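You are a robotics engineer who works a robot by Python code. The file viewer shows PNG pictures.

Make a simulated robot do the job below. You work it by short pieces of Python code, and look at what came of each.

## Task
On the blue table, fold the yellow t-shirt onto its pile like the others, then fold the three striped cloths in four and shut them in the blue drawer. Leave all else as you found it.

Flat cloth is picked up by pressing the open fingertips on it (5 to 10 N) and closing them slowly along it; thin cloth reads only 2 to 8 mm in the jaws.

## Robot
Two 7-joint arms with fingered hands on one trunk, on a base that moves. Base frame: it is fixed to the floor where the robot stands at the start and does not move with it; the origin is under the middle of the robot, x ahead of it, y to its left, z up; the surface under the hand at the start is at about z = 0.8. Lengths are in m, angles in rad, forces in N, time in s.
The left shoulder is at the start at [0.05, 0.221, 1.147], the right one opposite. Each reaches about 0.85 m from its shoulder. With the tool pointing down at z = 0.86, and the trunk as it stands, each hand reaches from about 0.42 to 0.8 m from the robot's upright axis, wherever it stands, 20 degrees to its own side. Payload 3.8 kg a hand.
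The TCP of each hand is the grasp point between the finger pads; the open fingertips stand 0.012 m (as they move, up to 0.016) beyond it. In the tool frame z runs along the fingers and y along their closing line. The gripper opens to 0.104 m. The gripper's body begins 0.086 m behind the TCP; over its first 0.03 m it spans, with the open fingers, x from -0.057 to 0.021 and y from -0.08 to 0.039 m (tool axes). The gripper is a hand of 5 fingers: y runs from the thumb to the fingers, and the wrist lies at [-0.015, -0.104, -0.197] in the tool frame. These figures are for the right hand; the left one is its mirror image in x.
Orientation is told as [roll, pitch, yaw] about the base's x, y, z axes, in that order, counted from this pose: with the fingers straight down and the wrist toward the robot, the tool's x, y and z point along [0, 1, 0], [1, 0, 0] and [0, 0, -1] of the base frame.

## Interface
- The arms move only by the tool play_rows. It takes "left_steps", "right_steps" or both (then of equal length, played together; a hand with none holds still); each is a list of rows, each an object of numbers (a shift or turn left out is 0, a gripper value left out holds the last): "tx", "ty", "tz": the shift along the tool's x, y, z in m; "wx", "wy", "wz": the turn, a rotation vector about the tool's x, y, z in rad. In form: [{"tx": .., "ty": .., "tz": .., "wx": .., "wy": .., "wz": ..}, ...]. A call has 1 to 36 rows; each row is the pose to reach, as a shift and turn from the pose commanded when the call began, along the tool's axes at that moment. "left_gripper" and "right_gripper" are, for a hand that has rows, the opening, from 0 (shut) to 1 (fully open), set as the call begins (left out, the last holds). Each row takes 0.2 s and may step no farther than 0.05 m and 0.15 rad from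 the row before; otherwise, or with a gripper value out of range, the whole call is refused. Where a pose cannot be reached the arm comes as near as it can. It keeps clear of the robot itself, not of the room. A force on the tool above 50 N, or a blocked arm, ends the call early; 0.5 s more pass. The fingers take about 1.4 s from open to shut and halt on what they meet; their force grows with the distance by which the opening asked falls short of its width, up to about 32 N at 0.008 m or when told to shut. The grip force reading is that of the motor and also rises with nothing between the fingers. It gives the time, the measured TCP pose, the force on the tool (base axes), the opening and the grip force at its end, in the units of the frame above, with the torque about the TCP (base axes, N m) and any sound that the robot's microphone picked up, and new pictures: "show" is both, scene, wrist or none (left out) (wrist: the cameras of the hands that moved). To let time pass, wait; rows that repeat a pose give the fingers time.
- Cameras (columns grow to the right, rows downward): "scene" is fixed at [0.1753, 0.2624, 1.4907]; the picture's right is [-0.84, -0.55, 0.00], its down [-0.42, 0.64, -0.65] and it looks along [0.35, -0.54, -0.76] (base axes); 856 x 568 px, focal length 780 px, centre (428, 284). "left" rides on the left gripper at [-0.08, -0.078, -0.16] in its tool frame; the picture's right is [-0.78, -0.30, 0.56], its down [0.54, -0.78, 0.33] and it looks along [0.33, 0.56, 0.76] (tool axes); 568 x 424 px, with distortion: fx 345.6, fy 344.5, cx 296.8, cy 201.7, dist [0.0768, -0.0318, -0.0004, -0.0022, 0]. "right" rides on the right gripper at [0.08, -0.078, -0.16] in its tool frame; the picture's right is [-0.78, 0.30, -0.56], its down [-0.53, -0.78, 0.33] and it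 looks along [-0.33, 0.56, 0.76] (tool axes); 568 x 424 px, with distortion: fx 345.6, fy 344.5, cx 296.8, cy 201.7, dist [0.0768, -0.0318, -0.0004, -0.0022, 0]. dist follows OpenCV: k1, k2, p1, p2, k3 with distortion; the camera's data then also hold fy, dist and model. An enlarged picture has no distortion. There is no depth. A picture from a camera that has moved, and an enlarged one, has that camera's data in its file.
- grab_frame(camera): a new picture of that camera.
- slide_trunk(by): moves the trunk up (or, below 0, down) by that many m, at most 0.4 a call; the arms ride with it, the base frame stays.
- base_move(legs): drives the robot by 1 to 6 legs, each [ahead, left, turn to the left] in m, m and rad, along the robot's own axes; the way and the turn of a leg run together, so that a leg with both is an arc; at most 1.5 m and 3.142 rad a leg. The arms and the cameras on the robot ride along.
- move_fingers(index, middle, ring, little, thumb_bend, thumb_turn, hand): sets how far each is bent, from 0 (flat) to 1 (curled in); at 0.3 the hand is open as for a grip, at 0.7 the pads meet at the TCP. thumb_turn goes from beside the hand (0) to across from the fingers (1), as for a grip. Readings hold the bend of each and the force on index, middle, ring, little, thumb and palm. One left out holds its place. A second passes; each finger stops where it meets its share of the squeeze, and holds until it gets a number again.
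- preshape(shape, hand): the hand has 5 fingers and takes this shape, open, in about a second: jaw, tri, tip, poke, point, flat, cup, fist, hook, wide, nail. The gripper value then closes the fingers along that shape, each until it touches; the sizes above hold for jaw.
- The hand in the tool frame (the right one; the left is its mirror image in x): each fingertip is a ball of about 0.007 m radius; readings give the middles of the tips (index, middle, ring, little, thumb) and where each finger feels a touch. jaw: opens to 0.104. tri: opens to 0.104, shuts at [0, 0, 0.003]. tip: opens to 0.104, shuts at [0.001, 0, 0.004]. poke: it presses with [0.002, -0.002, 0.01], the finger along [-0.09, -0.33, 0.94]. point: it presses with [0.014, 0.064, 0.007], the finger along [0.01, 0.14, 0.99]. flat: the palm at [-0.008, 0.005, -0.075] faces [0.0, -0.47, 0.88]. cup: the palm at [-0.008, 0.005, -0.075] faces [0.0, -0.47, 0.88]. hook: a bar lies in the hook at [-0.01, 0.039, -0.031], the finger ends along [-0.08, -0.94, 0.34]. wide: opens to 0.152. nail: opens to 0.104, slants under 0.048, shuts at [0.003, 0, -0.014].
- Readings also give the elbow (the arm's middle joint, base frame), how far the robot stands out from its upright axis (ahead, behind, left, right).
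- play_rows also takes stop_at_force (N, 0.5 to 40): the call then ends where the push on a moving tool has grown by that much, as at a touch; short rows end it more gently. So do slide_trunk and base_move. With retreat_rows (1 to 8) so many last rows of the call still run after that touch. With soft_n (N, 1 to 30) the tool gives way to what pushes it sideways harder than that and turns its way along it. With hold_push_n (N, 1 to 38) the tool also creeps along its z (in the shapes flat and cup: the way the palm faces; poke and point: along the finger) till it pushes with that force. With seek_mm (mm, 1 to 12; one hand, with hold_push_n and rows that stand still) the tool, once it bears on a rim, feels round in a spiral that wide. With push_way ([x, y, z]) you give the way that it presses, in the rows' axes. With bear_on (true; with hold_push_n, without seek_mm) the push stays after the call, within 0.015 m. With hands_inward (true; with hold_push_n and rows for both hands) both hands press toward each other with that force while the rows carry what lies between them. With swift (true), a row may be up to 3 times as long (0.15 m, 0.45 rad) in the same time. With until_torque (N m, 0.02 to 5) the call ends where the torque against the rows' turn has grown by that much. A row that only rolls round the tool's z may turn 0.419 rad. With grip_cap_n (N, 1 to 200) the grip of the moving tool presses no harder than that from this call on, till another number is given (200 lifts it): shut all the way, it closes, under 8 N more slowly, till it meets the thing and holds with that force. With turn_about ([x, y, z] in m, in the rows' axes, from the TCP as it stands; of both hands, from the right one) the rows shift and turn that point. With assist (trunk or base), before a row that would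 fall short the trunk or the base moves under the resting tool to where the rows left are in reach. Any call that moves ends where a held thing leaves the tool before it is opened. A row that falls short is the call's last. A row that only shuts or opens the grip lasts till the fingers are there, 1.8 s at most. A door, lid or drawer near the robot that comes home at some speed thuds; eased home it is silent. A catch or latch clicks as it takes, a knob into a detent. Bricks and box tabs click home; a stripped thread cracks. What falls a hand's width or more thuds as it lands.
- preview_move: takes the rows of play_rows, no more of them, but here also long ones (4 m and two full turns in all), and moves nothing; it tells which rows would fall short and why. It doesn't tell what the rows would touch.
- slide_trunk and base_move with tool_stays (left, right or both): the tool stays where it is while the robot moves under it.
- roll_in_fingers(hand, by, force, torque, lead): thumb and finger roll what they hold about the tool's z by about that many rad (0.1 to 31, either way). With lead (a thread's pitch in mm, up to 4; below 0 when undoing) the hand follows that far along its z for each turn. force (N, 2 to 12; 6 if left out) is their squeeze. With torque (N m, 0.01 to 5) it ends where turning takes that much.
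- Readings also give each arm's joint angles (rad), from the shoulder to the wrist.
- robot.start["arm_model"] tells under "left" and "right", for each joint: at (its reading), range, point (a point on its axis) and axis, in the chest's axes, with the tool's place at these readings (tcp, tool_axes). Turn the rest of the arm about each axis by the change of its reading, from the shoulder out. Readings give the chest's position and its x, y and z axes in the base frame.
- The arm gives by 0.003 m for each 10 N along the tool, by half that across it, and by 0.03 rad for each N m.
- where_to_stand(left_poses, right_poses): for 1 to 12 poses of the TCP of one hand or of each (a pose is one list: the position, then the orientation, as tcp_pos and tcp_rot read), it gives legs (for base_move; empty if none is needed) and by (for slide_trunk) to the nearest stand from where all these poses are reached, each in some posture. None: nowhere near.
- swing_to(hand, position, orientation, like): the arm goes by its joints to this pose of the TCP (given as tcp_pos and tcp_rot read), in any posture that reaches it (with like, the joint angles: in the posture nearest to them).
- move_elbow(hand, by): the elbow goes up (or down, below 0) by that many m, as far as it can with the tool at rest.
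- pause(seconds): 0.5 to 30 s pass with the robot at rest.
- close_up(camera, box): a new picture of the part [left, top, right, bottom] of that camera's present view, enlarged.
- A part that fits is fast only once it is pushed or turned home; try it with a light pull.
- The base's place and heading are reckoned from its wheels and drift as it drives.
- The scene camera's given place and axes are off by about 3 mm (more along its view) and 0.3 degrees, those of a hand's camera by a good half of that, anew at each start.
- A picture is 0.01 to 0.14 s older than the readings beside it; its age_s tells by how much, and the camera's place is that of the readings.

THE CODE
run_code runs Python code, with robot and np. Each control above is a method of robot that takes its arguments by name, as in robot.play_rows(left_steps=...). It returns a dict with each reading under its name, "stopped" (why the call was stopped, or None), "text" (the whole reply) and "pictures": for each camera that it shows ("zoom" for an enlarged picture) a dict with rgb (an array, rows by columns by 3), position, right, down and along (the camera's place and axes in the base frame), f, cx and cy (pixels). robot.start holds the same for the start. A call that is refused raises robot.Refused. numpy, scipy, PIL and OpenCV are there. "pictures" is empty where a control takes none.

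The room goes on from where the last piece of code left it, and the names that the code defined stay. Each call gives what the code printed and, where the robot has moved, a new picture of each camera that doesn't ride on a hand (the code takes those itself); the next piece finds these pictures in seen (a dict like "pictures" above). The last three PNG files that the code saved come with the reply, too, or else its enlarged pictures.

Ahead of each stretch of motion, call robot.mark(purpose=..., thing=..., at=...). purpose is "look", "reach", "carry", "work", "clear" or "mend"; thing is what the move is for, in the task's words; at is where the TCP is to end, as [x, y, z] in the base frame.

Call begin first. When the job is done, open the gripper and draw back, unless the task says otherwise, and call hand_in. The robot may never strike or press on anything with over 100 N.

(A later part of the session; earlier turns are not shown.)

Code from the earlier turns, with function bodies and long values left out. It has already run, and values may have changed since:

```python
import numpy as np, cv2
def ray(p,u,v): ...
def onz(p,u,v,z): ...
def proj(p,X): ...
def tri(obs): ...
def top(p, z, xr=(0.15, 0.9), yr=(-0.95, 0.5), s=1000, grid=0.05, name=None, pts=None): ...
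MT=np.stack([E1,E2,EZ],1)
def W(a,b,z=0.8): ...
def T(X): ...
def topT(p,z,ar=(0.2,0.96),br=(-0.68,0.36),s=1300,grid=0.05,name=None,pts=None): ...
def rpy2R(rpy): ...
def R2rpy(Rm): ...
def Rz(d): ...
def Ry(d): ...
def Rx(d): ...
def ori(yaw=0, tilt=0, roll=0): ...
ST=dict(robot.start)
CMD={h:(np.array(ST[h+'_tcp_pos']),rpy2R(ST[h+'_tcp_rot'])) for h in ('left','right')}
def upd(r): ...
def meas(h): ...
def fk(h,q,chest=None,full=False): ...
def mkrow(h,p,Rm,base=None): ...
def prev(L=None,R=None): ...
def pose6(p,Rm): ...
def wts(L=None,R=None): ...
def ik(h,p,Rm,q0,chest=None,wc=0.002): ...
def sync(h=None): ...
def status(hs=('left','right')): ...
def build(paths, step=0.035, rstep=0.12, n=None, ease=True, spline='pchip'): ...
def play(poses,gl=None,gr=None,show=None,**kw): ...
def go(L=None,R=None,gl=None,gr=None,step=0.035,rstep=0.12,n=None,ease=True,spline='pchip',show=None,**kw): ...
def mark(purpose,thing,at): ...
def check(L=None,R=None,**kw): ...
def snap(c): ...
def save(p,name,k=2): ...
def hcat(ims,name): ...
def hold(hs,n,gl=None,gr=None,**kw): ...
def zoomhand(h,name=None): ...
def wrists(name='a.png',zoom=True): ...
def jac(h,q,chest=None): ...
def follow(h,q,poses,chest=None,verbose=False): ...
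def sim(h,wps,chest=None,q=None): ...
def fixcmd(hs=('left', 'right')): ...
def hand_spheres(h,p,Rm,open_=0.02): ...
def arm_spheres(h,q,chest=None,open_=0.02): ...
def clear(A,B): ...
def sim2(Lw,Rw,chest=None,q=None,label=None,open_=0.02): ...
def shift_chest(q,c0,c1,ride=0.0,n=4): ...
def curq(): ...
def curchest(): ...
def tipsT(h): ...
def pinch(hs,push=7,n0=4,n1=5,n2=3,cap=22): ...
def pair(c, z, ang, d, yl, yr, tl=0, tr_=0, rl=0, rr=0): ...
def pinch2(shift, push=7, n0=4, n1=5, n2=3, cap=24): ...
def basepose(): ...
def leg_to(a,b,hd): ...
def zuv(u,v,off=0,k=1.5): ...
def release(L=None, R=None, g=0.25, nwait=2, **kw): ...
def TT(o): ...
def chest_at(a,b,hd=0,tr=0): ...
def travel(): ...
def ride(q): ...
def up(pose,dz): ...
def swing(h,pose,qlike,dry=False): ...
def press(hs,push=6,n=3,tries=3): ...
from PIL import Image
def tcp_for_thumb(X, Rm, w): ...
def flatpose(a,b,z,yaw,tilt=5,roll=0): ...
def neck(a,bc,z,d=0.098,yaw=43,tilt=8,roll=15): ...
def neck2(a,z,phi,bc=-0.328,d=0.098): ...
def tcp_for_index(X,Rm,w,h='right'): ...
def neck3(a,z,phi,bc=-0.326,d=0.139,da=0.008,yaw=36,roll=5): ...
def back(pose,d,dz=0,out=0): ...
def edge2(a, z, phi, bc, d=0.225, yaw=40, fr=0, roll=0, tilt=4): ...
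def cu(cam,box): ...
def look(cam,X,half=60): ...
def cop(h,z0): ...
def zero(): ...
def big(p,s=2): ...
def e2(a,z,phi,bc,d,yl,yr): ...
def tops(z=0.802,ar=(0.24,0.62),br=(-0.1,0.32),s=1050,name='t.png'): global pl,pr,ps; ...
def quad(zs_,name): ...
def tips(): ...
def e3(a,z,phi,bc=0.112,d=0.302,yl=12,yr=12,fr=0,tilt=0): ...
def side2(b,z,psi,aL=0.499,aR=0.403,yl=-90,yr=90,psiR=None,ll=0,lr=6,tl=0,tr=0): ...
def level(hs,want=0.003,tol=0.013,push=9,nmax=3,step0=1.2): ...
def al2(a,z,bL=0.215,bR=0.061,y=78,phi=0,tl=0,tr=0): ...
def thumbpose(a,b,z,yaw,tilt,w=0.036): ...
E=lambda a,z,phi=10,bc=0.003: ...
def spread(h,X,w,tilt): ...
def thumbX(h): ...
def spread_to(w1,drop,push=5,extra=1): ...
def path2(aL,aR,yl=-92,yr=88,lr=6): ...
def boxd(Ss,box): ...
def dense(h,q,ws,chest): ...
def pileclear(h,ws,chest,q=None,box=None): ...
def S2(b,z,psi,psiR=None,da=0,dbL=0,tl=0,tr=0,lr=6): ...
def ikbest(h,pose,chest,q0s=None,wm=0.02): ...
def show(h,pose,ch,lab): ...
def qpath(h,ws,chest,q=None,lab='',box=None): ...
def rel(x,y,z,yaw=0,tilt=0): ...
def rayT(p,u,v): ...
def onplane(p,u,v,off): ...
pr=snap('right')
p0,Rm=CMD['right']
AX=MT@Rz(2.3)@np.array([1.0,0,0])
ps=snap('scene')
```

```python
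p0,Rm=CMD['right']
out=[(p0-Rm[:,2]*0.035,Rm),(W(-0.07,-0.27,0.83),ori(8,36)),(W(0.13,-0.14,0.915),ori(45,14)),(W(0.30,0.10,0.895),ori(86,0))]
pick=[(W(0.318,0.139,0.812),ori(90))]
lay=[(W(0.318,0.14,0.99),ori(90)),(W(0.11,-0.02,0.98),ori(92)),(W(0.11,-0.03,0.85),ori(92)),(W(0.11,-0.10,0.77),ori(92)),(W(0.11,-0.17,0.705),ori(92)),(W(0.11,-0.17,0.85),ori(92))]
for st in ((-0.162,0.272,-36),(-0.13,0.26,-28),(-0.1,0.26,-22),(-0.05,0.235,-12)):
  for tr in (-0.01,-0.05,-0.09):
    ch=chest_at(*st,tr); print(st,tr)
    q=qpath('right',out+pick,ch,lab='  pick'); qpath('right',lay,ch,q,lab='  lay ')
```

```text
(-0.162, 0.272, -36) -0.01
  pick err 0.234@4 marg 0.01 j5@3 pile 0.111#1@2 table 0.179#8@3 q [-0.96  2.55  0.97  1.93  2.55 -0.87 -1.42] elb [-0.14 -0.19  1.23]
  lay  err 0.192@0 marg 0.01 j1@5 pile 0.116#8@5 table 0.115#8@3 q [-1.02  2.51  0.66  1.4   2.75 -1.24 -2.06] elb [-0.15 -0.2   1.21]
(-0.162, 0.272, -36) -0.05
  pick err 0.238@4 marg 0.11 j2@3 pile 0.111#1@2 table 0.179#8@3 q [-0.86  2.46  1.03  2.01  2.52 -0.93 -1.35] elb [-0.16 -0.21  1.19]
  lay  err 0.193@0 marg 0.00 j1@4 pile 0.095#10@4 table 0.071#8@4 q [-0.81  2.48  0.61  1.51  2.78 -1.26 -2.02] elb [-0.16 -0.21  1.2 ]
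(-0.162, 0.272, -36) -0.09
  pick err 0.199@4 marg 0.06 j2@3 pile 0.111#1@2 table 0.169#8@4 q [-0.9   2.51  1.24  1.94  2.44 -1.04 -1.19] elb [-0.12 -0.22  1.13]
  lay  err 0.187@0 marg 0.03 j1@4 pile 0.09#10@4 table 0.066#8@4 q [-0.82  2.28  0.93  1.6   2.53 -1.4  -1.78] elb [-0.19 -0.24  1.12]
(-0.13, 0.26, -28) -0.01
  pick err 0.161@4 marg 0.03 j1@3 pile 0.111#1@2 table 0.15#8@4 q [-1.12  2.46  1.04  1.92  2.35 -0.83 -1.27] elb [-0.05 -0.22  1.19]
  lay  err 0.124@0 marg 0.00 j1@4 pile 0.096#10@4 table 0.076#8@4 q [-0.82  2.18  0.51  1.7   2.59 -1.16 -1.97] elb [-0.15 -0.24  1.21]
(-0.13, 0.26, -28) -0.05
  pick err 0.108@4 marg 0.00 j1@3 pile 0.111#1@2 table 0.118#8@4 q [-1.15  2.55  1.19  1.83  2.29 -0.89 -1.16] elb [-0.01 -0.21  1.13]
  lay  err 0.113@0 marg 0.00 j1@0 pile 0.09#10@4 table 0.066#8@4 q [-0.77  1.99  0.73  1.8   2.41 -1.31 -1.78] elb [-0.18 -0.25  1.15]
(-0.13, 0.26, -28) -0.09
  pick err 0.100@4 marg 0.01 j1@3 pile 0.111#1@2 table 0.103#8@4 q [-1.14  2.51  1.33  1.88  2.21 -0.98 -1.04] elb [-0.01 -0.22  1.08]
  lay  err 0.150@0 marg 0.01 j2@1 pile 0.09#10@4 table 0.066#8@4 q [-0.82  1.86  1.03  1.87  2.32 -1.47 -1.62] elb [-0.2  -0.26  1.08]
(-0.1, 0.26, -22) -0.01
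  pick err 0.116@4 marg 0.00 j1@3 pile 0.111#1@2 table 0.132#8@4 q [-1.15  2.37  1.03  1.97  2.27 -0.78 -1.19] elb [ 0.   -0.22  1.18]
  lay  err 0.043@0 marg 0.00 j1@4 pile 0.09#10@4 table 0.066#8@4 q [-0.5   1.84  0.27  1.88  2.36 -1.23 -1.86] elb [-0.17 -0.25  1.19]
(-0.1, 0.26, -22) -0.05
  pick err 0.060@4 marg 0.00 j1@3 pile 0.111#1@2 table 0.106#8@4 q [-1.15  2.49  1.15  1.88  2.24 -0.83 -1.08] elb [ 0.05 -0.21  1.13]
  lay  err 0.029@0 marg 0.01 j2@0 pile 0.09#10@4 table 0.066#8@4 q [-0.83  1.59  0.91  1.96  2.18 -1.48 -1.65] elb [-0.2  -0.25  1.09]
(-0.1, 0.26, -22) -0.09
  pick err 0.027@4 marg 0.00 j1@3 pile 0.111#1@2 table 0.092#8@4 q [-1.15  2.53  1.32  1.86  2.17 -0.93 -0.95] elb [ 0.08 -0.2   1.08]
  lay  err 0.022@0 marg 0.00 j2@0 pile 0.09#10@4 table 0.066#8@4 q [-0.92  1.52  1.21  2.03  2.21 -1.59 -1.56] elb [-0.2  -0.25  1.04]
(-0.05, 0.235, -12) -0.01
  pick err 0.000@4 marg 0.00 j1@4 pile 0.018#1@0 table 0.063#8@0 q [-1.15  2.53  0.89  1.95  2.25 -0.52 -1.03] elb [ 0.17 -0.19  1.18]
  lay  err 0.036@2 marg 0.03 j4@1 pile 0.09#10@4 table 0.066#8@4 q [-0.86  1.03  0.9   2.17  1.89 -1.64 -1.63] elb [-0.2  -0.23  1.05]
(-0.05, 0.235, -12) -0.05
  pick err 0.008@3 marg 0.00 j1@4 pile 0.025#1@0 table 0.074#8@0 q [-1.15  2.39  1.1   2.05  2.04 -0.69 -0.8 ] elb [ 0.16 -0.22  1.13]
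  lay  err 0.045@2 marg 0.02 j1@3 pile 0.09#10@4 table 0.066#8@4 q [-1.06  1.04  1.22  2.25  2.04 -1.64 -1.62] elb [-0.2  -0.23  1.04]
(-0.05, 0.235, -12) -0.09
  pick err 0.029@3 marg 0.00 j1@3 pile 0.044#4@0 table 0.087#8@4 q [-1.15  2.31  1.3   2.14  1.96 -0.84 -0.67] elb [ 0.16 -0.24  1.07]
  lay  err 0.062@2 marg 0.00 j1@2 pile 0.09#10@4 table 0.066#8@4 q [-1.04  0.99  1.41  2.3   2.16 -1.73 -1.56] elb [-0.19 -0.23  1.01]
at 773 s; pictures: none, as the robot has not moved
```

```python
check(R=out+pick,step=0.045,rstep=0.14)
check(R=out+pick+lay,step=0.06,rstep=0.2) if False else None
for st in ((-0.162,0.272,-36),(-0.13,0.26,-28),(-0.1,0.26,-22),(-0.05,0.235,-12)):
  for tr in (-0.01,-0.06):
    ch=chest_at(*st,tr)
    print(st,tr,' | '.join(show('right',p,ch,str(i)) for i,p in enumerate(pick+lay)))
D,seg=dense('right',ST['right_joint angles'],out+pick,None); o=follow('right',ST['right_joint angles'],D,None)
for x,s_ in zip(o,seg): print(s_,x[0].round(2),round(x[1],3),x[2].round(2),x[3].round(2))
```

```text
21 rows; every row is in reach
(-0.162, 0.272, -36) -0.01 0: e0.000 m0.24j2 ez1.04 | 1: e0.000 m0.28j2 ez1.14 | 2: e0.000 m0.50j6 ez1.12 | 3: e0.000 m0.61j6 ez1.05 | 4: e0.000 m0.59j6 ez1.03 | 5: e0.000 m0.53j6 ez1.00 | 6: e0.000 m0.43j6 ez1.08
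(-0.162, 0.272, -36) -0.06 0: e0.000 m0.33j2 ez1.01 | 1: e0.000 m0.30j2 ez1.11 | 2: e0.000 m0.43j6 ez1.08 | 3: e0.000 m0.58j6 ez1.02 | 4: e0.000 m0.57j6 ez1.00 | 5: e0.000 m0.53j6 ez0.98 | 6: e0.000 m0.40j6 ez1.05
(-0.13, 0.26, -28) -0.01 0: e0.000 m0.59j2 ez1.02 | 1: e0.000 m0.59j6 ez1.12 | 2: e0.000 m0.40j4 ez1.11 | 3: e0.000 m0.45j4 ez1.06 | 4: e0.000 m0.67j6 ez1.04 | 5: e0.000 m0.62j6 ez1.01 | 6: e0.000 m0.49j6 ez1.08
(-0.13, 0.26, -28) -0.06 0: e0.000 m0.65j2 ez0.99 | 1: e0.000 m0.55j6 ez1.09 | 2: e0.000 m0.37j4 ez1.06 | 3: e0.000 m0.34j4 ez1.03 | 4: e0.000 m0.56j4 ez1.01 | 5: e0.000 m0.61j6 ez0.99 | 6: e0.000 m0.44j6 ez1.05
(-0.1, 0.26, -22) -0.01 0: e0.000 m0.78j6 ez1.01 | 1: e0.000 m0.59j6 ez1.09 | 2: e0.000 m0.22j4 ez1.11 | 3: e0.000 m0.27j4 ez1.08 | 4: e0.000 m0.54j4 ez1.05 | 5: e0.000 m0.69j6 ez1.03 | 6: e0.000 m0.52j6 ez1.09
(-0.1, 0.26, -22) -0.06 0: e0.000 m0.74j6 ez0.97 | 1: e0.000 m0.58j6 ez1.08 | 2: e0.000 m0.20j4 ez1.07 | 3: e0.000 m0.16j4 ez1.05 | 4: e0.000 m0.39j4 ez1.04 | 5: e0.000 m0.67j6 ez1.01 | 6: e0.000 m0.50j6 ez1.08
(-0.05, 0.235, -12) -0.01 0: e0.000 m0.57j4 ez0.99 | 1: e0.000 m0.50j4 ez1.06 | 2: e0.030 m0.00j4 ez1.05 | 3: e0.009 m0.00j4 ez1.16 | 4: e0.000 m0.26j4 ez1.17 | 5: e0.000 m0.59j4 ez1.14 | 6: e0.000 m0.34j4 ez1.18
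(-0.05, 0.235, -12) -0.06 0: e0.000 m0.44j4 ez0.94 | 1: e0.000 m0.47j4 ez1.05 | 2: e0.030 m0.00j4 ez1.02 | 3: e0.040 m0.00j4 ez0.97 | 4: e0.000 m0.11j4 ez0.95 | 5: e0.000 m0.42j4 ez1.11 | 6: e0.000 m0.18j6 ez0.98
0 [-0.47  0.66  0.43  1.58  2.41 -1.01 -1.87] 0.0 [-0.44 -0.03  0.94] [-0.29 -0.29  0.82]
1 [-0.56  0.77  0.5   1.72  2.39 -0.95 -1.72] 0.0 [-0.46 -0.04  0.97] [-0.28 -0.3   0.87]
1 [-0.65  0.88  0.6   1.82  2.37 -0.92 -1.56] 0.0 [-0.47 -0.07  1.  ] [-0.27 -0.31  0.93]
2 [-0.64  1.    0.56  1.89  2.33 -0.87 -1.49] 0.0 [-0.46 -0.09  1.02] [-0.22 -0.31  0.95]
2 [-0.58  1.16  0.49  1.93  2.31 -0.83 -1.41] 0.0 [-0.45 -0.13  1.04] [-0.17 -0.3   0.98]
2 [-0.45  1.37  0.33  1.95  2.38 -0.77 -1.38] 0.0 [-0.42 -0.17  1.08] [-0.12 -0.29  1.01]
2 [-0.86  1.68  0.68  1.94  2.6  -0.68 -1.46] 0.0 [-0.37 -0.2   1.14] [-0.07 -0.28  1.03]
2 [-0.87  1.88  0.71  1.9   2.66 -0.69 -1.42] 0.0 [-0.32 -0.22  1.17] [-0.02 -0.27  1.06]
2 [-0.89  2.08  0.76  1.82  2.71 -0.74 -1.39] 0.0 [-0.27 -0.22  1.2 ] [ 0.04 -0.26  1.08]
3 [-0.93  2.22  0.81  1.8   2.73 -0.72 -1.4 ] 0.0 [-0.23 -0.22  1.21] [ 0.07 -0.23  1.08]
3 [-0.97  2.36  0.85  1.76  2.74 -0.73 -1.4 ] 0.0 [-0.19 -0.22  1.22] [ 0.11 -0.19  1.09]
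3 [-1.01  2.51  0.9   1.69  2.75 -0.75 -1.41] 0.0 [-0.15 -0.2   1.22] [ 0.15 -0.16  1.09]
3 [-1.01  2.51  0.97  1.75  2.64 -0.79 -1.34] 0.04 [-0.15 -0.2   1.22] [ 0.15 -0.13  1.1 ]
3 [-1.01  2.51  1.02  1.8   2.57 -0.85 -1.3 ] 0.083 [-0.15 -0.2   1.22] [ 0.15 -0.11  1.12]
3 [-1.01  2.51  1.07  1.84  2.51 -0.91 -1.29] 0.127 [-0.15 -0.2   1.22] [ 0.15 -0.09  1.13]
3 [-1.01  2.51  1.11  1.88  2.48 -0.97 -1.29] 0.174 [-0.15 -0.2   1.22] [ 0.15 -0.08  1.14]
4 [-1.01  2.51  1.06  1.91  2.48 -0.92 -1.34] 0.204 [-0.15 -0.2   1.22] [ 0.14 -0.07  1.12]
4 [-1.01  2.51  1.02  1.95  2.48 -0.89 -1.39] 0.236 [-0.15 -0.2   1.22] [ 0.13 -0.07  1.1 ]
at 773 s; pictures: scene
```

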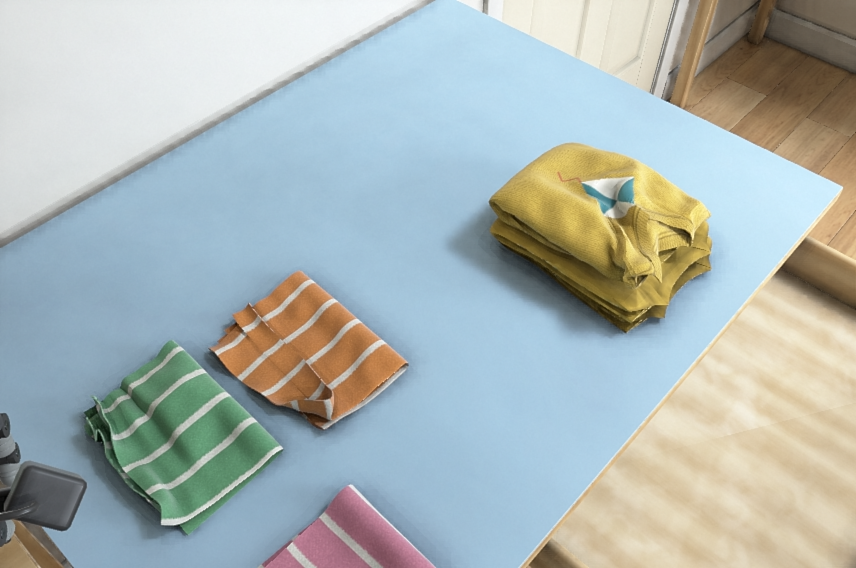

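```python
out=[(p0-Rm[:,2]*0.033,Rm),(W(-0.07,-0.265,0.815),ori(3,44)),(W(0.12,-0.20,0.835),ori(8,40)),(W(0.22,-0.06,0.885),ori(30,22)),(W(0.29,0.06,0.895),ori(62,6)),(W(0.312,0.125,0.875),ori(88,0))]
q=qpath('right',out+pick,None,lab='pick'); qpath('right',lay,None,q,lab='lay')
D,seg=dense('right',ST['right_joint angles'],out+pick,None); o=follow('right',ST['right_joint angles'],D,None)
for x,s_ in list(zip(o,seg))[::2]: print(s_,x[0].round(2),round(x[1],3),x[2].round(2),x[3].round(2))
check(R=out+pick,step=0.045,rstep=0.14)
```

```text
pick err 0.000@6 marg 0.24 j2@6 pile 0.074#1@3 table 0.087#8@6 q [ 1.33 -0.16 -1.29  0.81  1.69 -1.37 -1.36] elb [ 0.01 -0.04  1.04]
lay err 0.000@0 marg 0.26 j2@0 pile 0.09#10@4 table 0.066#8@4 q [ 1.2   0.79 -1.06  1.41  1.84 -1.71 -1.65] elb [-0.19 -0.21  1.04]
0 [-0.47  0.66  0.43  1.58  2.41 -1.01 -1.87] 0.0 [-0.44 -0.03  0.94] [-0.29 -0.29  0.81]
2 [-0.55  0.77  0.46  1.85  2.39 -0.81 -1.65] 0.0 [-0.46 -0.05  0.97] [-0.24 -0.28  0.89]
2 [-0.37  0.9   0.22  1.91  2.32 -0.6  -1.53] 0.0 [-0.43 -0.09  0.97] [-0.16 -0.26  0.91]
2 [-0.02  1.02 -0.17  1.9   2.22 -0.4  -1.35] 0.0 [-0.39 -0.14  0.98] [-0.08 -0.24  0.92]
3 [ 0.61  1.14 -0.79  1.97  1.84 -0.39 -0.81] 0.0 [-0.33 -0.19  1.02] [-0.01 -0.2   0.98]
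3 [ 0.97  0.9  -0.99  1.91  1.55 -0.69 -0.48] 0.0 [-0.25 -0.2   1.01] [ 0.08 -0.16  1.03]
4 [ 1.2   0.52 -1.11  1.64  1.59 -1.05 -0.66] 0.0 [-0.13 -0.18  1.02] [ 0.19 -0.1   1.06]
5 [ 1.35  0.14 -1.21  1.23  1.68 -1.31 -0.98] 0.0 [-0.03 -0.11  1.04] [ 0.28 -0.02  1.08]
6 [ 1.33 -0.16 -1.29  0.81  1.69 -1.37 -1.36] 0.0 [ 0.01 -0.04  1.04] [0.33 0.03 1.01]
25 rows; every row is in reach
at 773 s; pictures: scene
```

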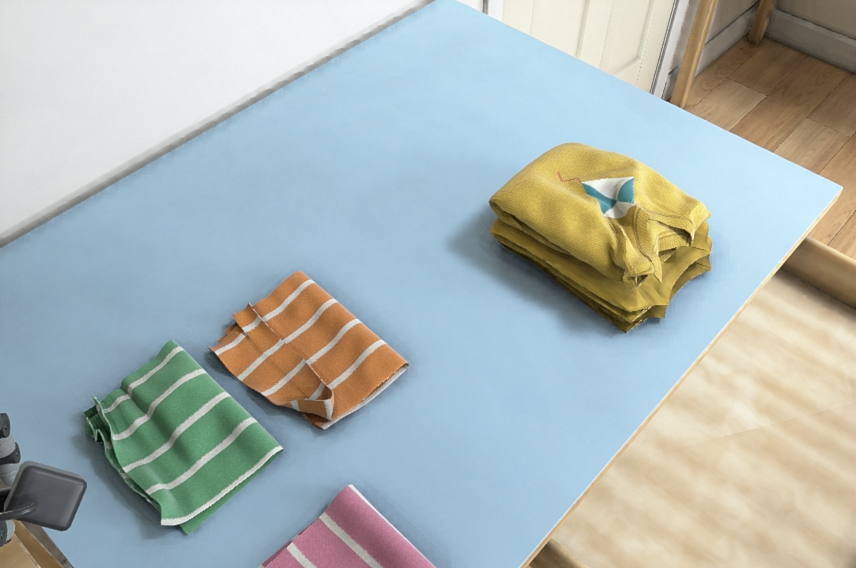

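```python
out=[(p0-Rm[:,2]*0.033,Rm),(W(-0.072,-0.265,0.822),ori(3,44)),(W(0.12,-0.20,0.84),ori(8,40)),(W(0.22,-0.06,0.885),ori(30,22)),(W(0.29,0.06,0.895),ori(62,6)),(W(0.312,0.125,0.875),ori(88,0))]
mark('reach','pink striped cloth',out[-1][0])
release(R=[(p0,Rm)]+out,g=0.26,nwait=3,step=0.04,rstep=0.135)
status(['right']); print(T(ST['right_elbow']))
tops(0.806,(0.20,0.45),(0.0,0.35),1400,'t.png'); wrists('a.png',False)
```

```text
off right 0.0069 0.014
right T [0.3129 0.1208 0.8804] cmd [0.3129 0.1208 0.8804] yaw/tilt/roll [87.9  0.8  0. ] F [ 1.7  0.6 -1.6] w 0.0293 gf 0.0 ff [0.0, 0.0, 0.1, 0.1, 0.0, 0.1] q [1.412, -0.056, -1.244, 0.981, 1.737, -1.426, -1.216]
t 779.7 stopped None base [-0.1618  0.2716] -36.06 chest [-0.1471  0.2625  1.143 ] bow 8.7 [-0.216, 0.241]
[ 0.0054 -0.0683  1.058 ]
at 780 s; pictures: scene, t.png, a.png
```

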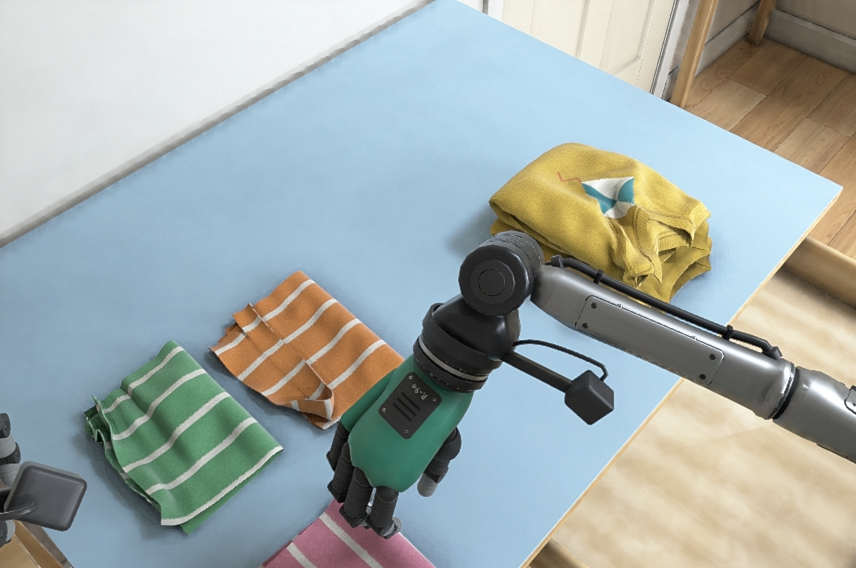

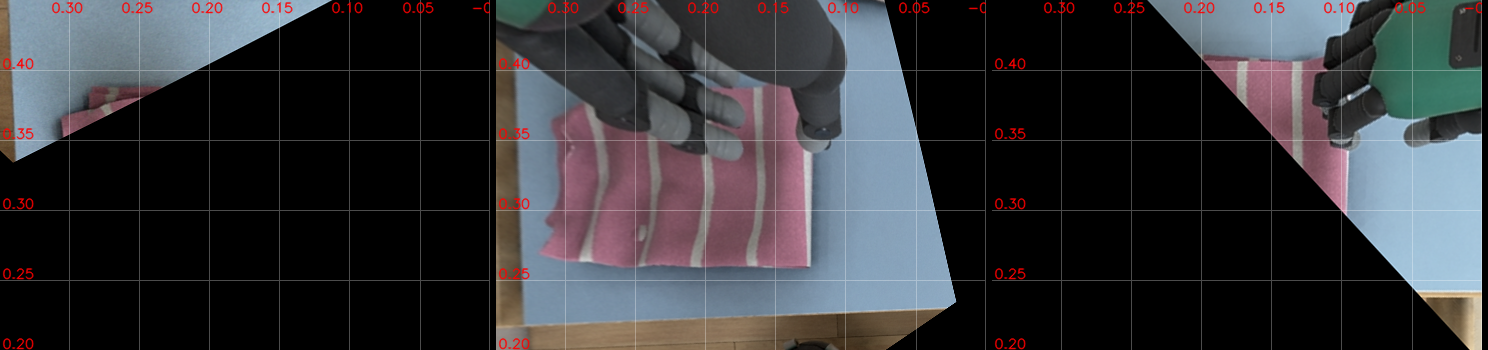

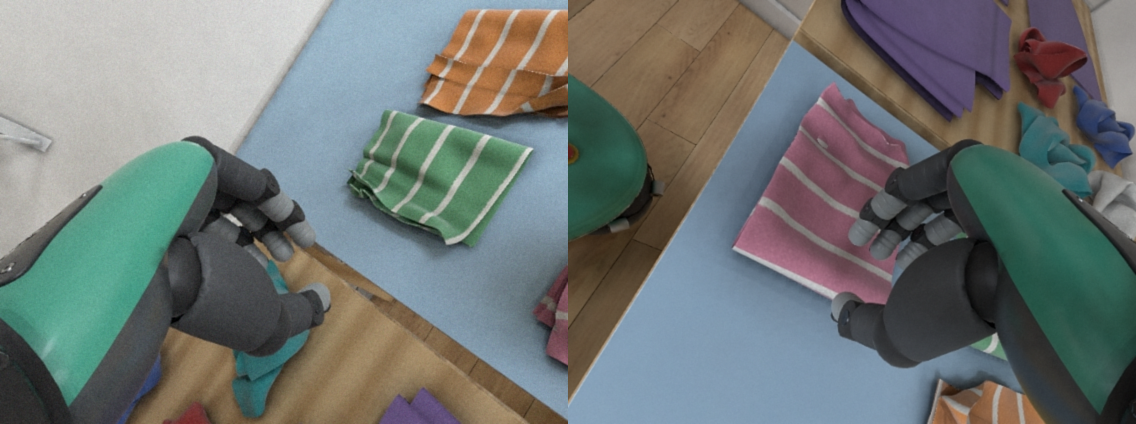

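```python
for z_ in (0.05,0.2,0.3): print(z_,[T(onz(pr,u,v,z_)).round(3).tolist() for u,v in ((82,175),(93,190),(60,125),(55,230))])
w=(W(0.320,0.142,0.819),ori(90,1.0,-3))
mark('reach','pink striped cloth',w[0])
go(R=[w],gr=0.346,step=0.022)
Z0=zero(); hs=['right']
hold(hs,5,hold_push_n=9)
print(level(hs,want=0.0,tol=0.015,step0=0.9))
status(hs)
Image.fromarray(np.hstack([snap('right')['rgb'],zoomhand('right')['rgb'][:424]])).save('a.png') if False else quad([snap('right'),zoomhand('right')],'a.png')
```

```text
0.05 [[0.084, 0.469, 0.05], [0.125, 0.446, 0.05], [-0.028, 0.565, 0.05], [0.114, 0.314, 0.05]]
0.2 [[0.106, 0.405, 0.2], [0.141, 0.385, 0.2], [0.012, 0.486, 0.2], [0.132, 0.273, 0.2]]
0.3 [[0.121, 0.362, 0.3], [0.152, 0.344, 0.3], [0.038, 0.434, 0.3], [0.144, 0.246, 0.3]]
right Fz 10.9 cop x,y 0.0007 0.0294 touch [[0.0041, 0.004, -0.0038], None, [-0.0279, 0.0029, -0.0052], [-0.0434, 0.0052, -0.0103], [0.0, -0.0025, -0.0049]] tips [[0.0046, 0.024, 0.0044], [-0.0106, 0.0252, 0.003], [0.0, -0.0265, 0.0019]]
right Fz 11.4 cop x,y 0.0042 0.0146 touch [None, None, None, None, [0.0042, -0.0289, 0.0114]] tips [[0.0058, 0.0238, 0.0043], [-0.0118, 0.0259, 0.0037], [-0.0005, -0.0243, 0.0027]]
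{'right': np.float64(0.01461318564308806)}
right T [0.3206 0.1436 0.8111] cmd [0.3206 0.1436 0.8111] yaw/tilt/roll [89.6  1.9 -2.9] F [ 0.9 -0.4  9.7] w 0.0346 gf 0.1 ff [0.1, 0.1, 0.0, 0.0, 3.2, 0.1] q [1.4, -0.108, -1.466, 0.867, 1.892, -1.234, -1.386]
t 783.2 stopped None base [-0.1618  0.2716] -36.06 chest [-0.1481  0.2628  1.1429] bow 8.7 [-0.216, 0.241]
at 783 s; pictures: scene, a.png
```

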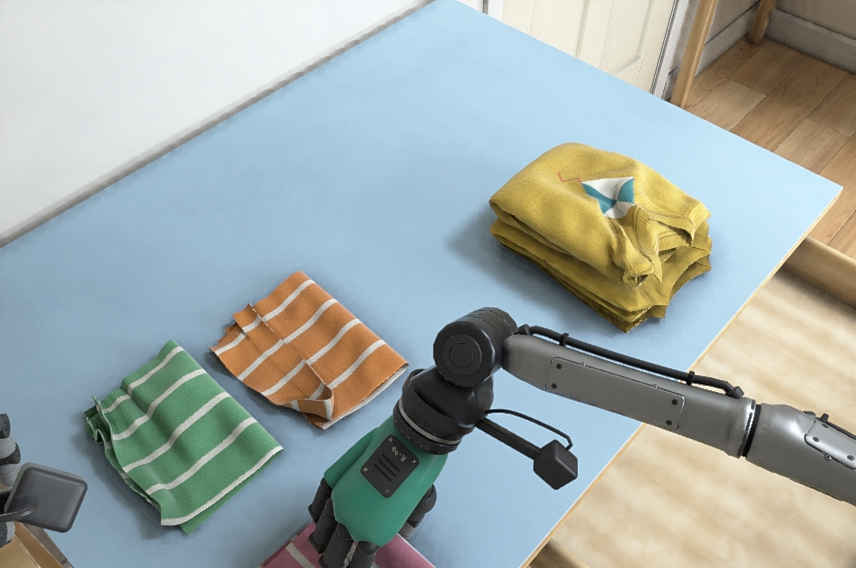

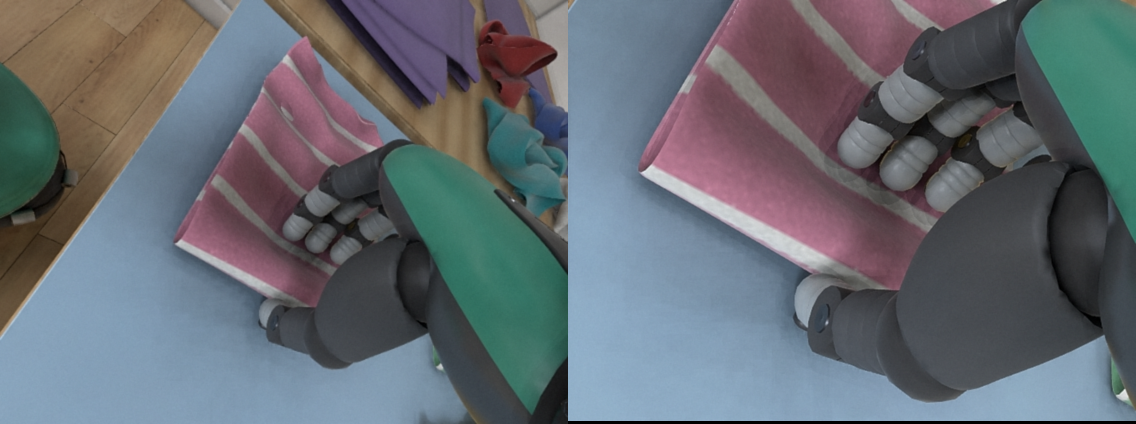

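```python
status(['right'])
prB=snap('right')
mark('carry','pink striped cloth',W(0.11,-0.17,0.705))
pinch2({'right':-0.009},push=9,n0=0,n1=6,cap=22)
tips()
quad([snap('right'),zoomhand('right')],'a.png')
```

```text
right T [0.3206 0.1436 0.8111] cmd [0.3206 0.1436 0.8111] yaw/tilt/roll [89.6  1.9 -2.9] F [ 0.9 -0.4  9.7] w 0.0346 gf 0.1 ff [0.1, 0.1, 0.0, 0.0, 3.2, 0.1] q [1.4, -0.108, -1.466, 0.867, 1.892, -1.234, -1.386]
t 783.2 stopped None base [-0.1618  0.2716] -36.06 chest [-0.1481  0.2628  1.1429] bow 8.7 [-0.216, 0.241]
  widths [0.0011]
right T [0.3216 0.1341 0.8117] cmd [0.3216 0.1341 0.8117] yaw/tilt/roll [89.6  1.8 -3.1] F [2.6 0.3 8.2] w 0.0023 gf 21.7 ff [0.1, 0.1, 0.0, 0.0, 0.0, 0.0] q [1.401, -0.094, -1.459, 0.867, 1.89, -1.243, -1.4]
t 785.8 stopped None base [-0.1618  0.2716] -36.06 chest [-0.1477  0.2629  1.1428] bow 8.7 [-0.216, 0.241]
left [[-0.006, 0.018, 0.0034], [0.0114, 0.0185, 0.0044], [0.0003, -0.018, 0.0028]]
right [[0.0063, 0.0113, 0.0028], [-0.0098, 0.0068, 0.0041], [0.0011, -0.0069, 0.0027]]
at 786 s; pictures: scene, a.png
```

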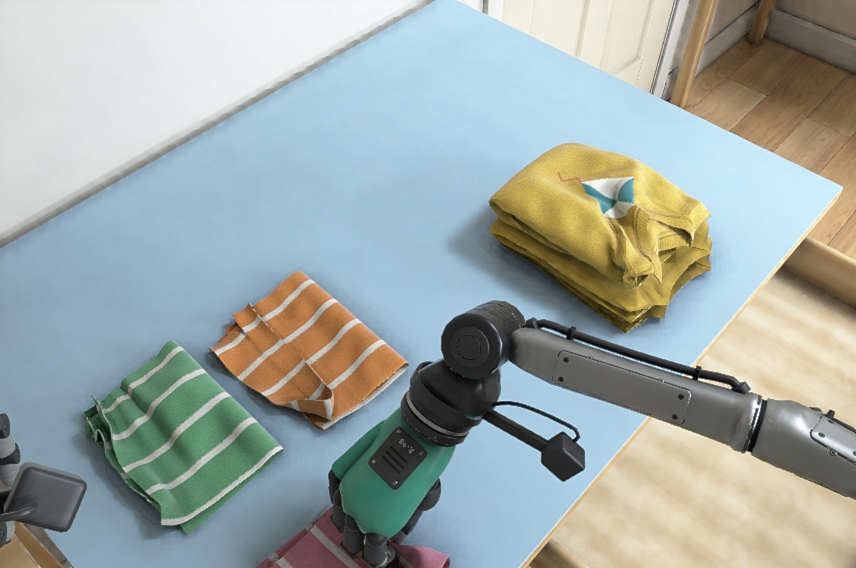

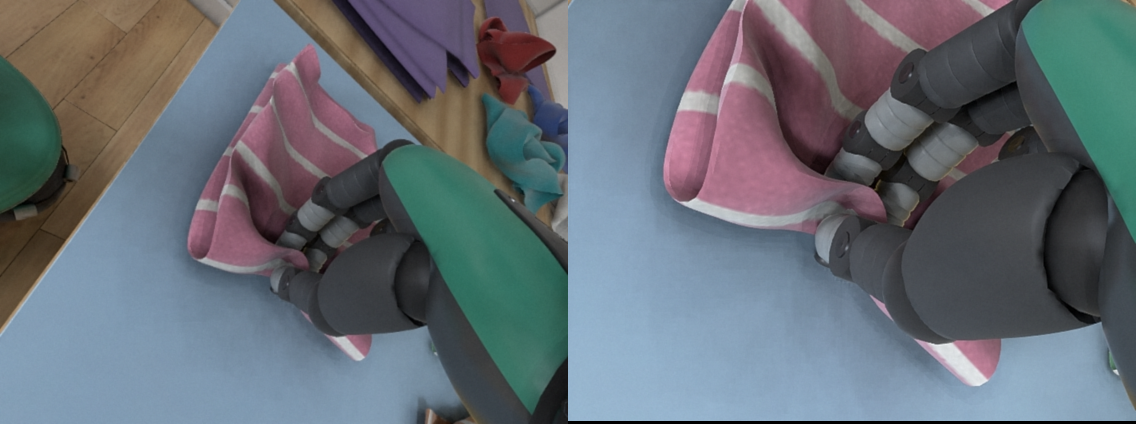

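```python
ws=[(W(0.318,0.135,0.87),ori(90,1,-2)),(W(0.305,0.125,0.95),ori(90,0,-1)),(W(0.28,0.10,0.985),ori(91))]
qpath('right',ws,None)
go(R=ws,step=0.025)
status(['right']); tips()
quad([snap('right'),zoomhand('right'),look('scene',(0.29,0.07,0.9),160),snap('left')],'a.png')
```

```text
err 0.000@0 marg 0.33 j2@0 pile 0.221#10@0 table 0.145#8@0 q [ 1.66  0.09 -1.33  1.17  2.01 -1.49 -1.13] elb [-0.01 -0.11  1.13]
right T [0.2815 0.0998 0.9854] cmd [0.28  0.1   0.985] yaw/tilt/roll [91.1  0.1  0. ] F [ 1.5  1.1 -2.2] w 0.0027 gf 22.2 ff [0.0, 0.2, 0.0, 0.0, 0.1, 0.1] q [1.688, 0.098, -1.374, 1.168, 2.053, -1.464, -1.147]
t 788.2 stopped None base [-0.1618  0.2716] -36.06 chest [-0.1471  0.2625  1.1428] bow 8.8 [-0.216, 0.241]
left [[-0.006, 0.018, 0.0034], [0.0114, 0.0185, 0.0044], [0.0003, -0.018, 0.0028]]
right [[0.0066, 0.0099, 0.0033], [-0.0096, 0.0071, 0.005], [0.0011, -0.0057, 0.0036]]
at 789 s; pictures: scene, a.png
```

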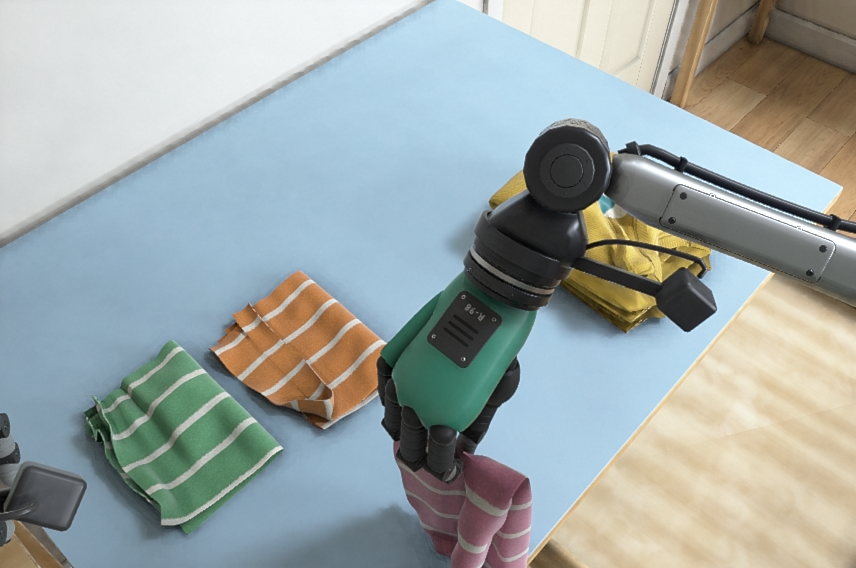

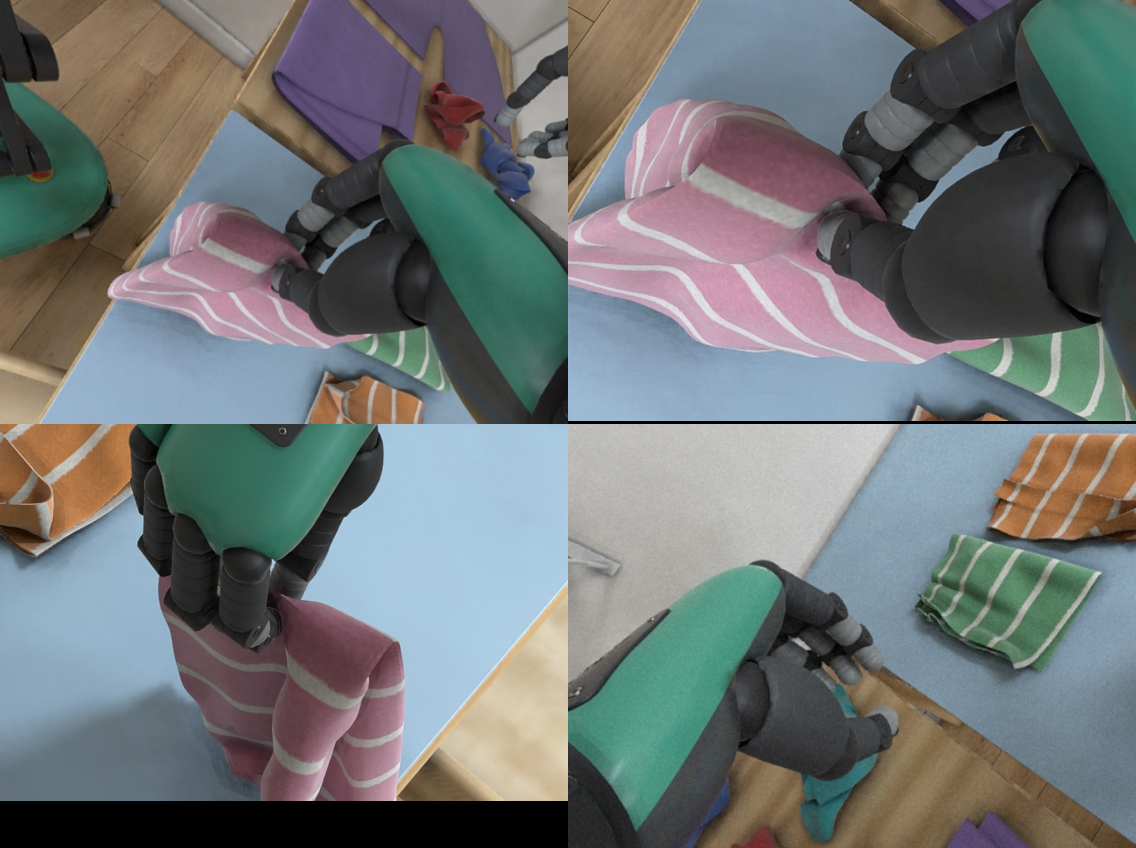

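```python
prC=snap('right'); ps=snap('scene')
for z_ in (0.75,0.765): print('wall',z_,[T(onz(prC,u,v,z_)).round(3).tolist() for u,v in ((2,351),(64,372),(2,368),(56,386))])
print('edge',T(onz(prC,40,421,0.8)),T(onz(prC,232,110,0.8)))
print('wheel A',TT([(prB,71,177),(prC,114,201)]),'wheel B',TT([(prB,24,216),(prC,80,233)]))
print('wheel A',TT([(pr,91,188),(prC,114,201)]),'red',TT([(pr,4,154),(prC,42,175)]))
for z_ in (0.2,0.25,0.3): print('rim',z_,[ (Rz(36.06)@(np.array(T(onz(prC,u,v,z_)))-np.array([-0.162,0.272,0]))).round(2)[:2].tolist() for u,v in ((20,85),(75,122),(107,180),(85,222),(40,245),(1,258))])
for z_ in (0.5,0.6,0.7): print('knee',z_,[ (Rz(36.06)@(np.array(T(onz(prC,u,v,z_)))-np.array([-0.162,0.272,0]))).round(2)[:2].tolist() for u,v in ((58,40),(58,80))])
z=cu('right',[0,0,200,300]); Image.fromarray(z['rgb']).save('z.png')
```

```text
wall 0.75 [[0.181, 0.02, 0.75], [0.23, 0.021, 0.75], [0.189, 0.01, 0.75], [0.231, 0.011, 0.75]]
wall 0.765 [[0.182, 0.02, 0.765], [0.229, 0.021, 0.765], [0.189, 0.01, 0.765], [0.23, 0.011, 0.765]]
edge [ 0.2317 -0.0094  0.8   ] [0.2182 0.3371 0.8   ]
wheel A (array([0.1302, 0.4023, 0.1615]), array([0.0004, 0.0004])) wheel B (array([0.117 , 0.29  , 0.1619]), array([0.001, 0.001]))
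wheel A (array([0.1284, 0.412 , 0.1372]), array([0.0007, 0.0007])) red (array([0.0024, 0.3298, 0.2879]), array([0.0051, 0.0051]))
rim 0.2 [[-0.17, 0.19], [-0.06, 0.26], [0.11, 0.27], [0.2, 0.19], [0.22, 0.1], [0.23, 0.03]]
rim 0.25 [[-0.14, 0.18], [-0.03, 0.25], [0.13, 0.26], [0.21, 0.18], [0.23, 0.09], [0.24, 0.03]]
rim 0.3 [[-0.11, 0.17], [-0.01, 0.24], [0.15, 0.25], [0.23, 0.17], [0.25, 0.09], [0.25, 0.03]]
knee 0.5 [[-0.06, 0.22], [0.02, 0.19]]
knee 0.6 [[0.01, 0.19], [0.08, 0.16]]
knee 0.7 [[0.09, 0.15], [0.15, 0.13]]
at 794 s; pictures: z.png
```

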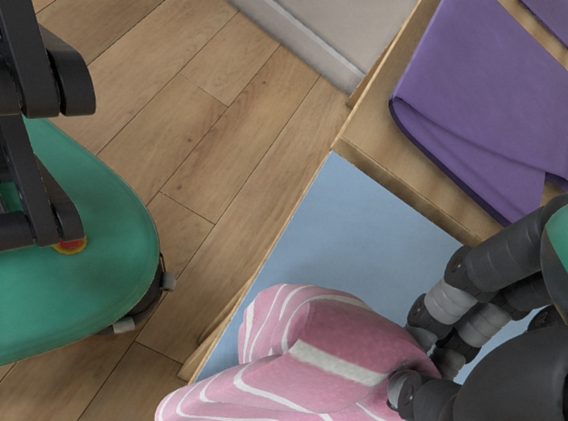

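```python
ws=[(W(0.17,0.075,0.975),ori(92)),(W(0.118,0.045,0.905),ori(92)),(W(0.115,-0.01,0.85),ori(92,2)),(W(0.117,-0.075,0.79),ori(92,3))]
qpath('right',ws+[(W(0.12,-0.18,0.705),ori(92))],None); check(R=ws+[(W(0.12,-0.18,0.705),ori(92))],step=0.025)
mark('carry','pink striped cloth',W(0.12,-0.18,0.705))
go(R=ws,step=0.024)
status(['right']); tips()
quad([snap('right'),zoomhand('right')],'a.png')
```

```text
err 0.000@4 marg 0.58 j4@1 pile 0.08#10@4 table 0.056#8@4 q [ 1.25  0.64 -1.49  1.04  1.97 -1.42 -1.98] elb [-0.15 -0.19  1.02]
22 rows; every row is in reach
right T [ 0.1182 -0.0758  0.7906] cmd [ 0.117 -0.075  0.79 ] yaw/tilt/roll [92.1  3.   0.4] F [ 1.6  0.8 -1.8] w 0.0027 gf 22.1 ff [0.0, 0.1, 0.0, 0.0, 0.1, 0.1] q [1.332, 0.773, -1.484, 1.55, 2.007, -1.353, -1.599]
t 801.5 stopped None base [-0.1618  0.2716] -36.06 chest [-0.1473  0.2625  1.1432] bow 8.7 [-0.216, 0.241]
left [[-0.006, 0.018, 0.0034], [0.0114, 0.0185, 0.0044], [0.0003, -0.018, 0.0028]]
right [[0.0066, 0.0099, 0.0033], [-0.0096, 0.0071, 0.005], [0.0006, -0.0062, 0.0018]]
at 802 s; pictures: scene, a.png
```

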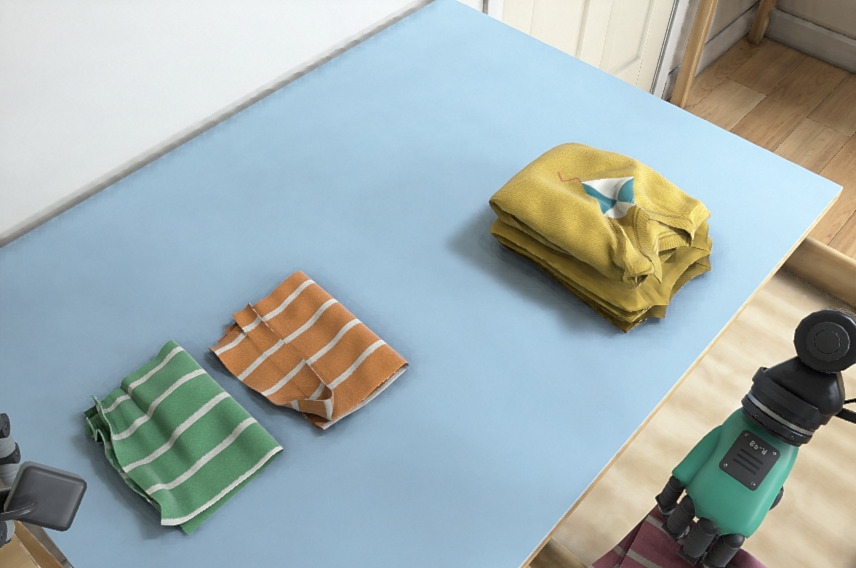

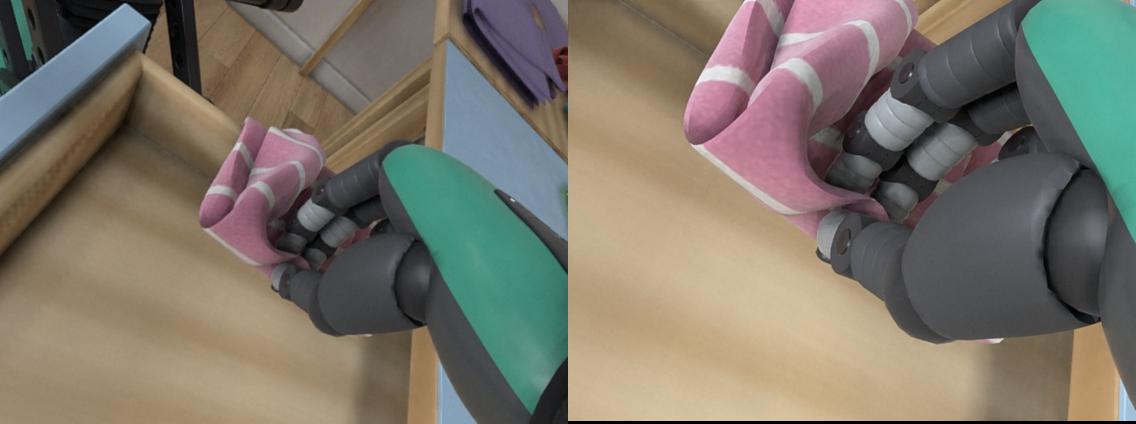

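```python
prD=snap('right')
for uv in ((125,125),(140,55)):
    C,d=rayT(prD,*uv); t=(0.003-C[1])/d[1]; print((C+d*t).round(3))
for z_ in (0.68,0.69,0.70): print(z_,T(onz(prD,125,125,z_)),T(onz(prD,2,258,z_)))
print('panel end',T(onz(prD,152,22,0.775)),T(onz(prD,128,3,0.775)))
ws=[(W(0.119,-0.125,0.745),ori(92,3)),(W(0.121,-0.165,0.722),ori(92,2))]
go(R=ws,step=0.02)
status(['right'])
quad([snap('right'),zoomhand('right')],'a.png')
```

```text
[-0.008  0.003  0.7  ]
[-0.014  0.003  0.772]
0.68 [-0.0118  0.0166  0.68  ] [-0.007  -0.1105  0.68  ]
0.69 [-0.0098  0.0099  0.69  ] [-0.0051 -0.1125  0.69  ]
0.7 [-0.0077  0.0032  0.7   ] [-0.0033 -0.1144  0.7   ]
panel end [-0.022   0.0287  0.775 ] [-0.0376  0.0284  0.775 ]
right T [ 0.1221 -0.1662  0.7234] cmd [ 0.121 -0.165  0.722] yaw/tilt/roll [92.1  2.1  0.3] F [ 1.6  1.3 -1.5] w 0.0027 gf 21.7 ff [0.1, 0.1, 0.1, 0.0, 0.0, 0.1] q [1.258, 0.658, -1.464, 1.098, 1.99, -1.449, -1.93]
t 804.4 stopped None base [-0.1618  0.2716] -36.06 chest [-0.1474  0.2625  1.1432] bow 8.7 [-0.216, 0.241]
at 805 s; pictures: scene, a.png
```

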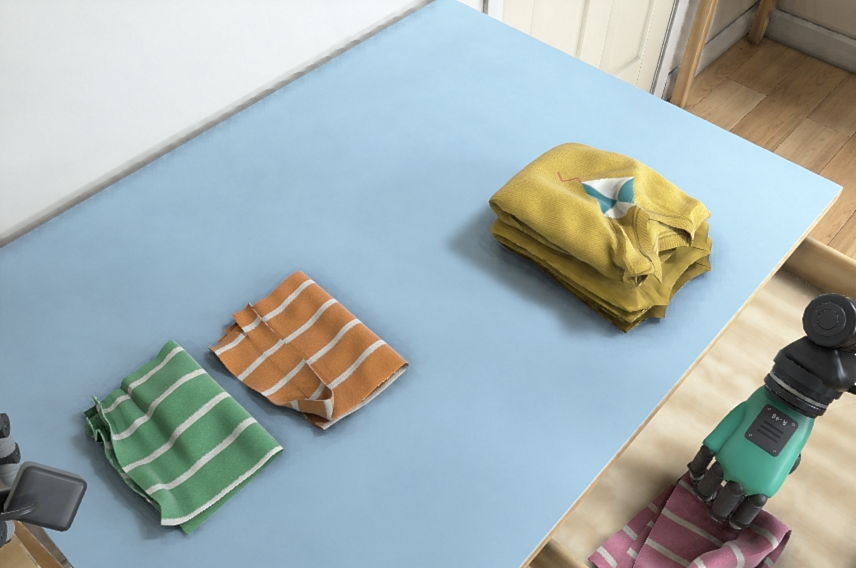

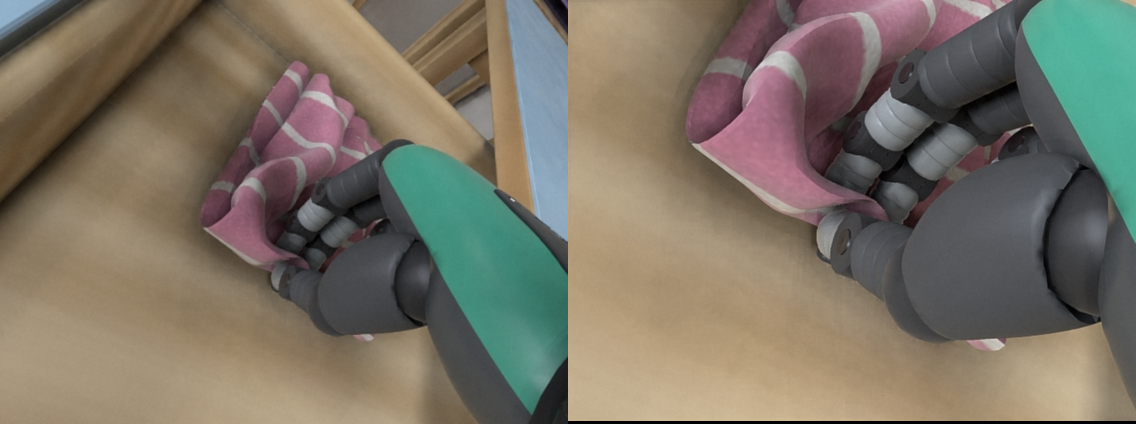

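```python
go(R=[(W(0.122,-0.185,0.715),ori(92,1.5))],n=3)
mark('clear','pink striped cloth',W(0.125,-0.17,0.83))
release(R=[(W(0.122,-0.187,0.716),ori(92,1.5)),(W(0.122,-0.187,0.76),ori(92,1)),(W(0.13,-0.175,0.83),ori(90,0))],g=0.42,nwait=4,step=0.025)
status(['right'])
prE=snap('right'); ps=snap('scene')
hcat([topT(p,0.705,(-0.03,0.26),(-0.30,0.05),1500) for p in (prE,ps)],'t.png')
quad([prE,look('right',(0.12,-0.1,0.705),130)],'a.png')
```

```text
right T [ 0.1317 -0.1763  0.8312] cmd [ 0.13  -0.175  0.83 ] yaw/tilt/roll [90.5 -0.1  0.3] F [ 1.3  0.6 -1.9] w 0.0433 gf 0.0 ff [0.1, 0.0, 0.0, 0.1, 0.0, 0.0] q [1.443, 0.759, -1.449, 1.286, 2.035, -1.541, -1.735]
t 809.9 stopped None base [-0.1618  0.2716] -36.06 chest [-0.1473  0.2624  1.1423] bow 8.8 [-0.215, 0.241]
at 810 s; pictures: scene, t.png, a.png
```

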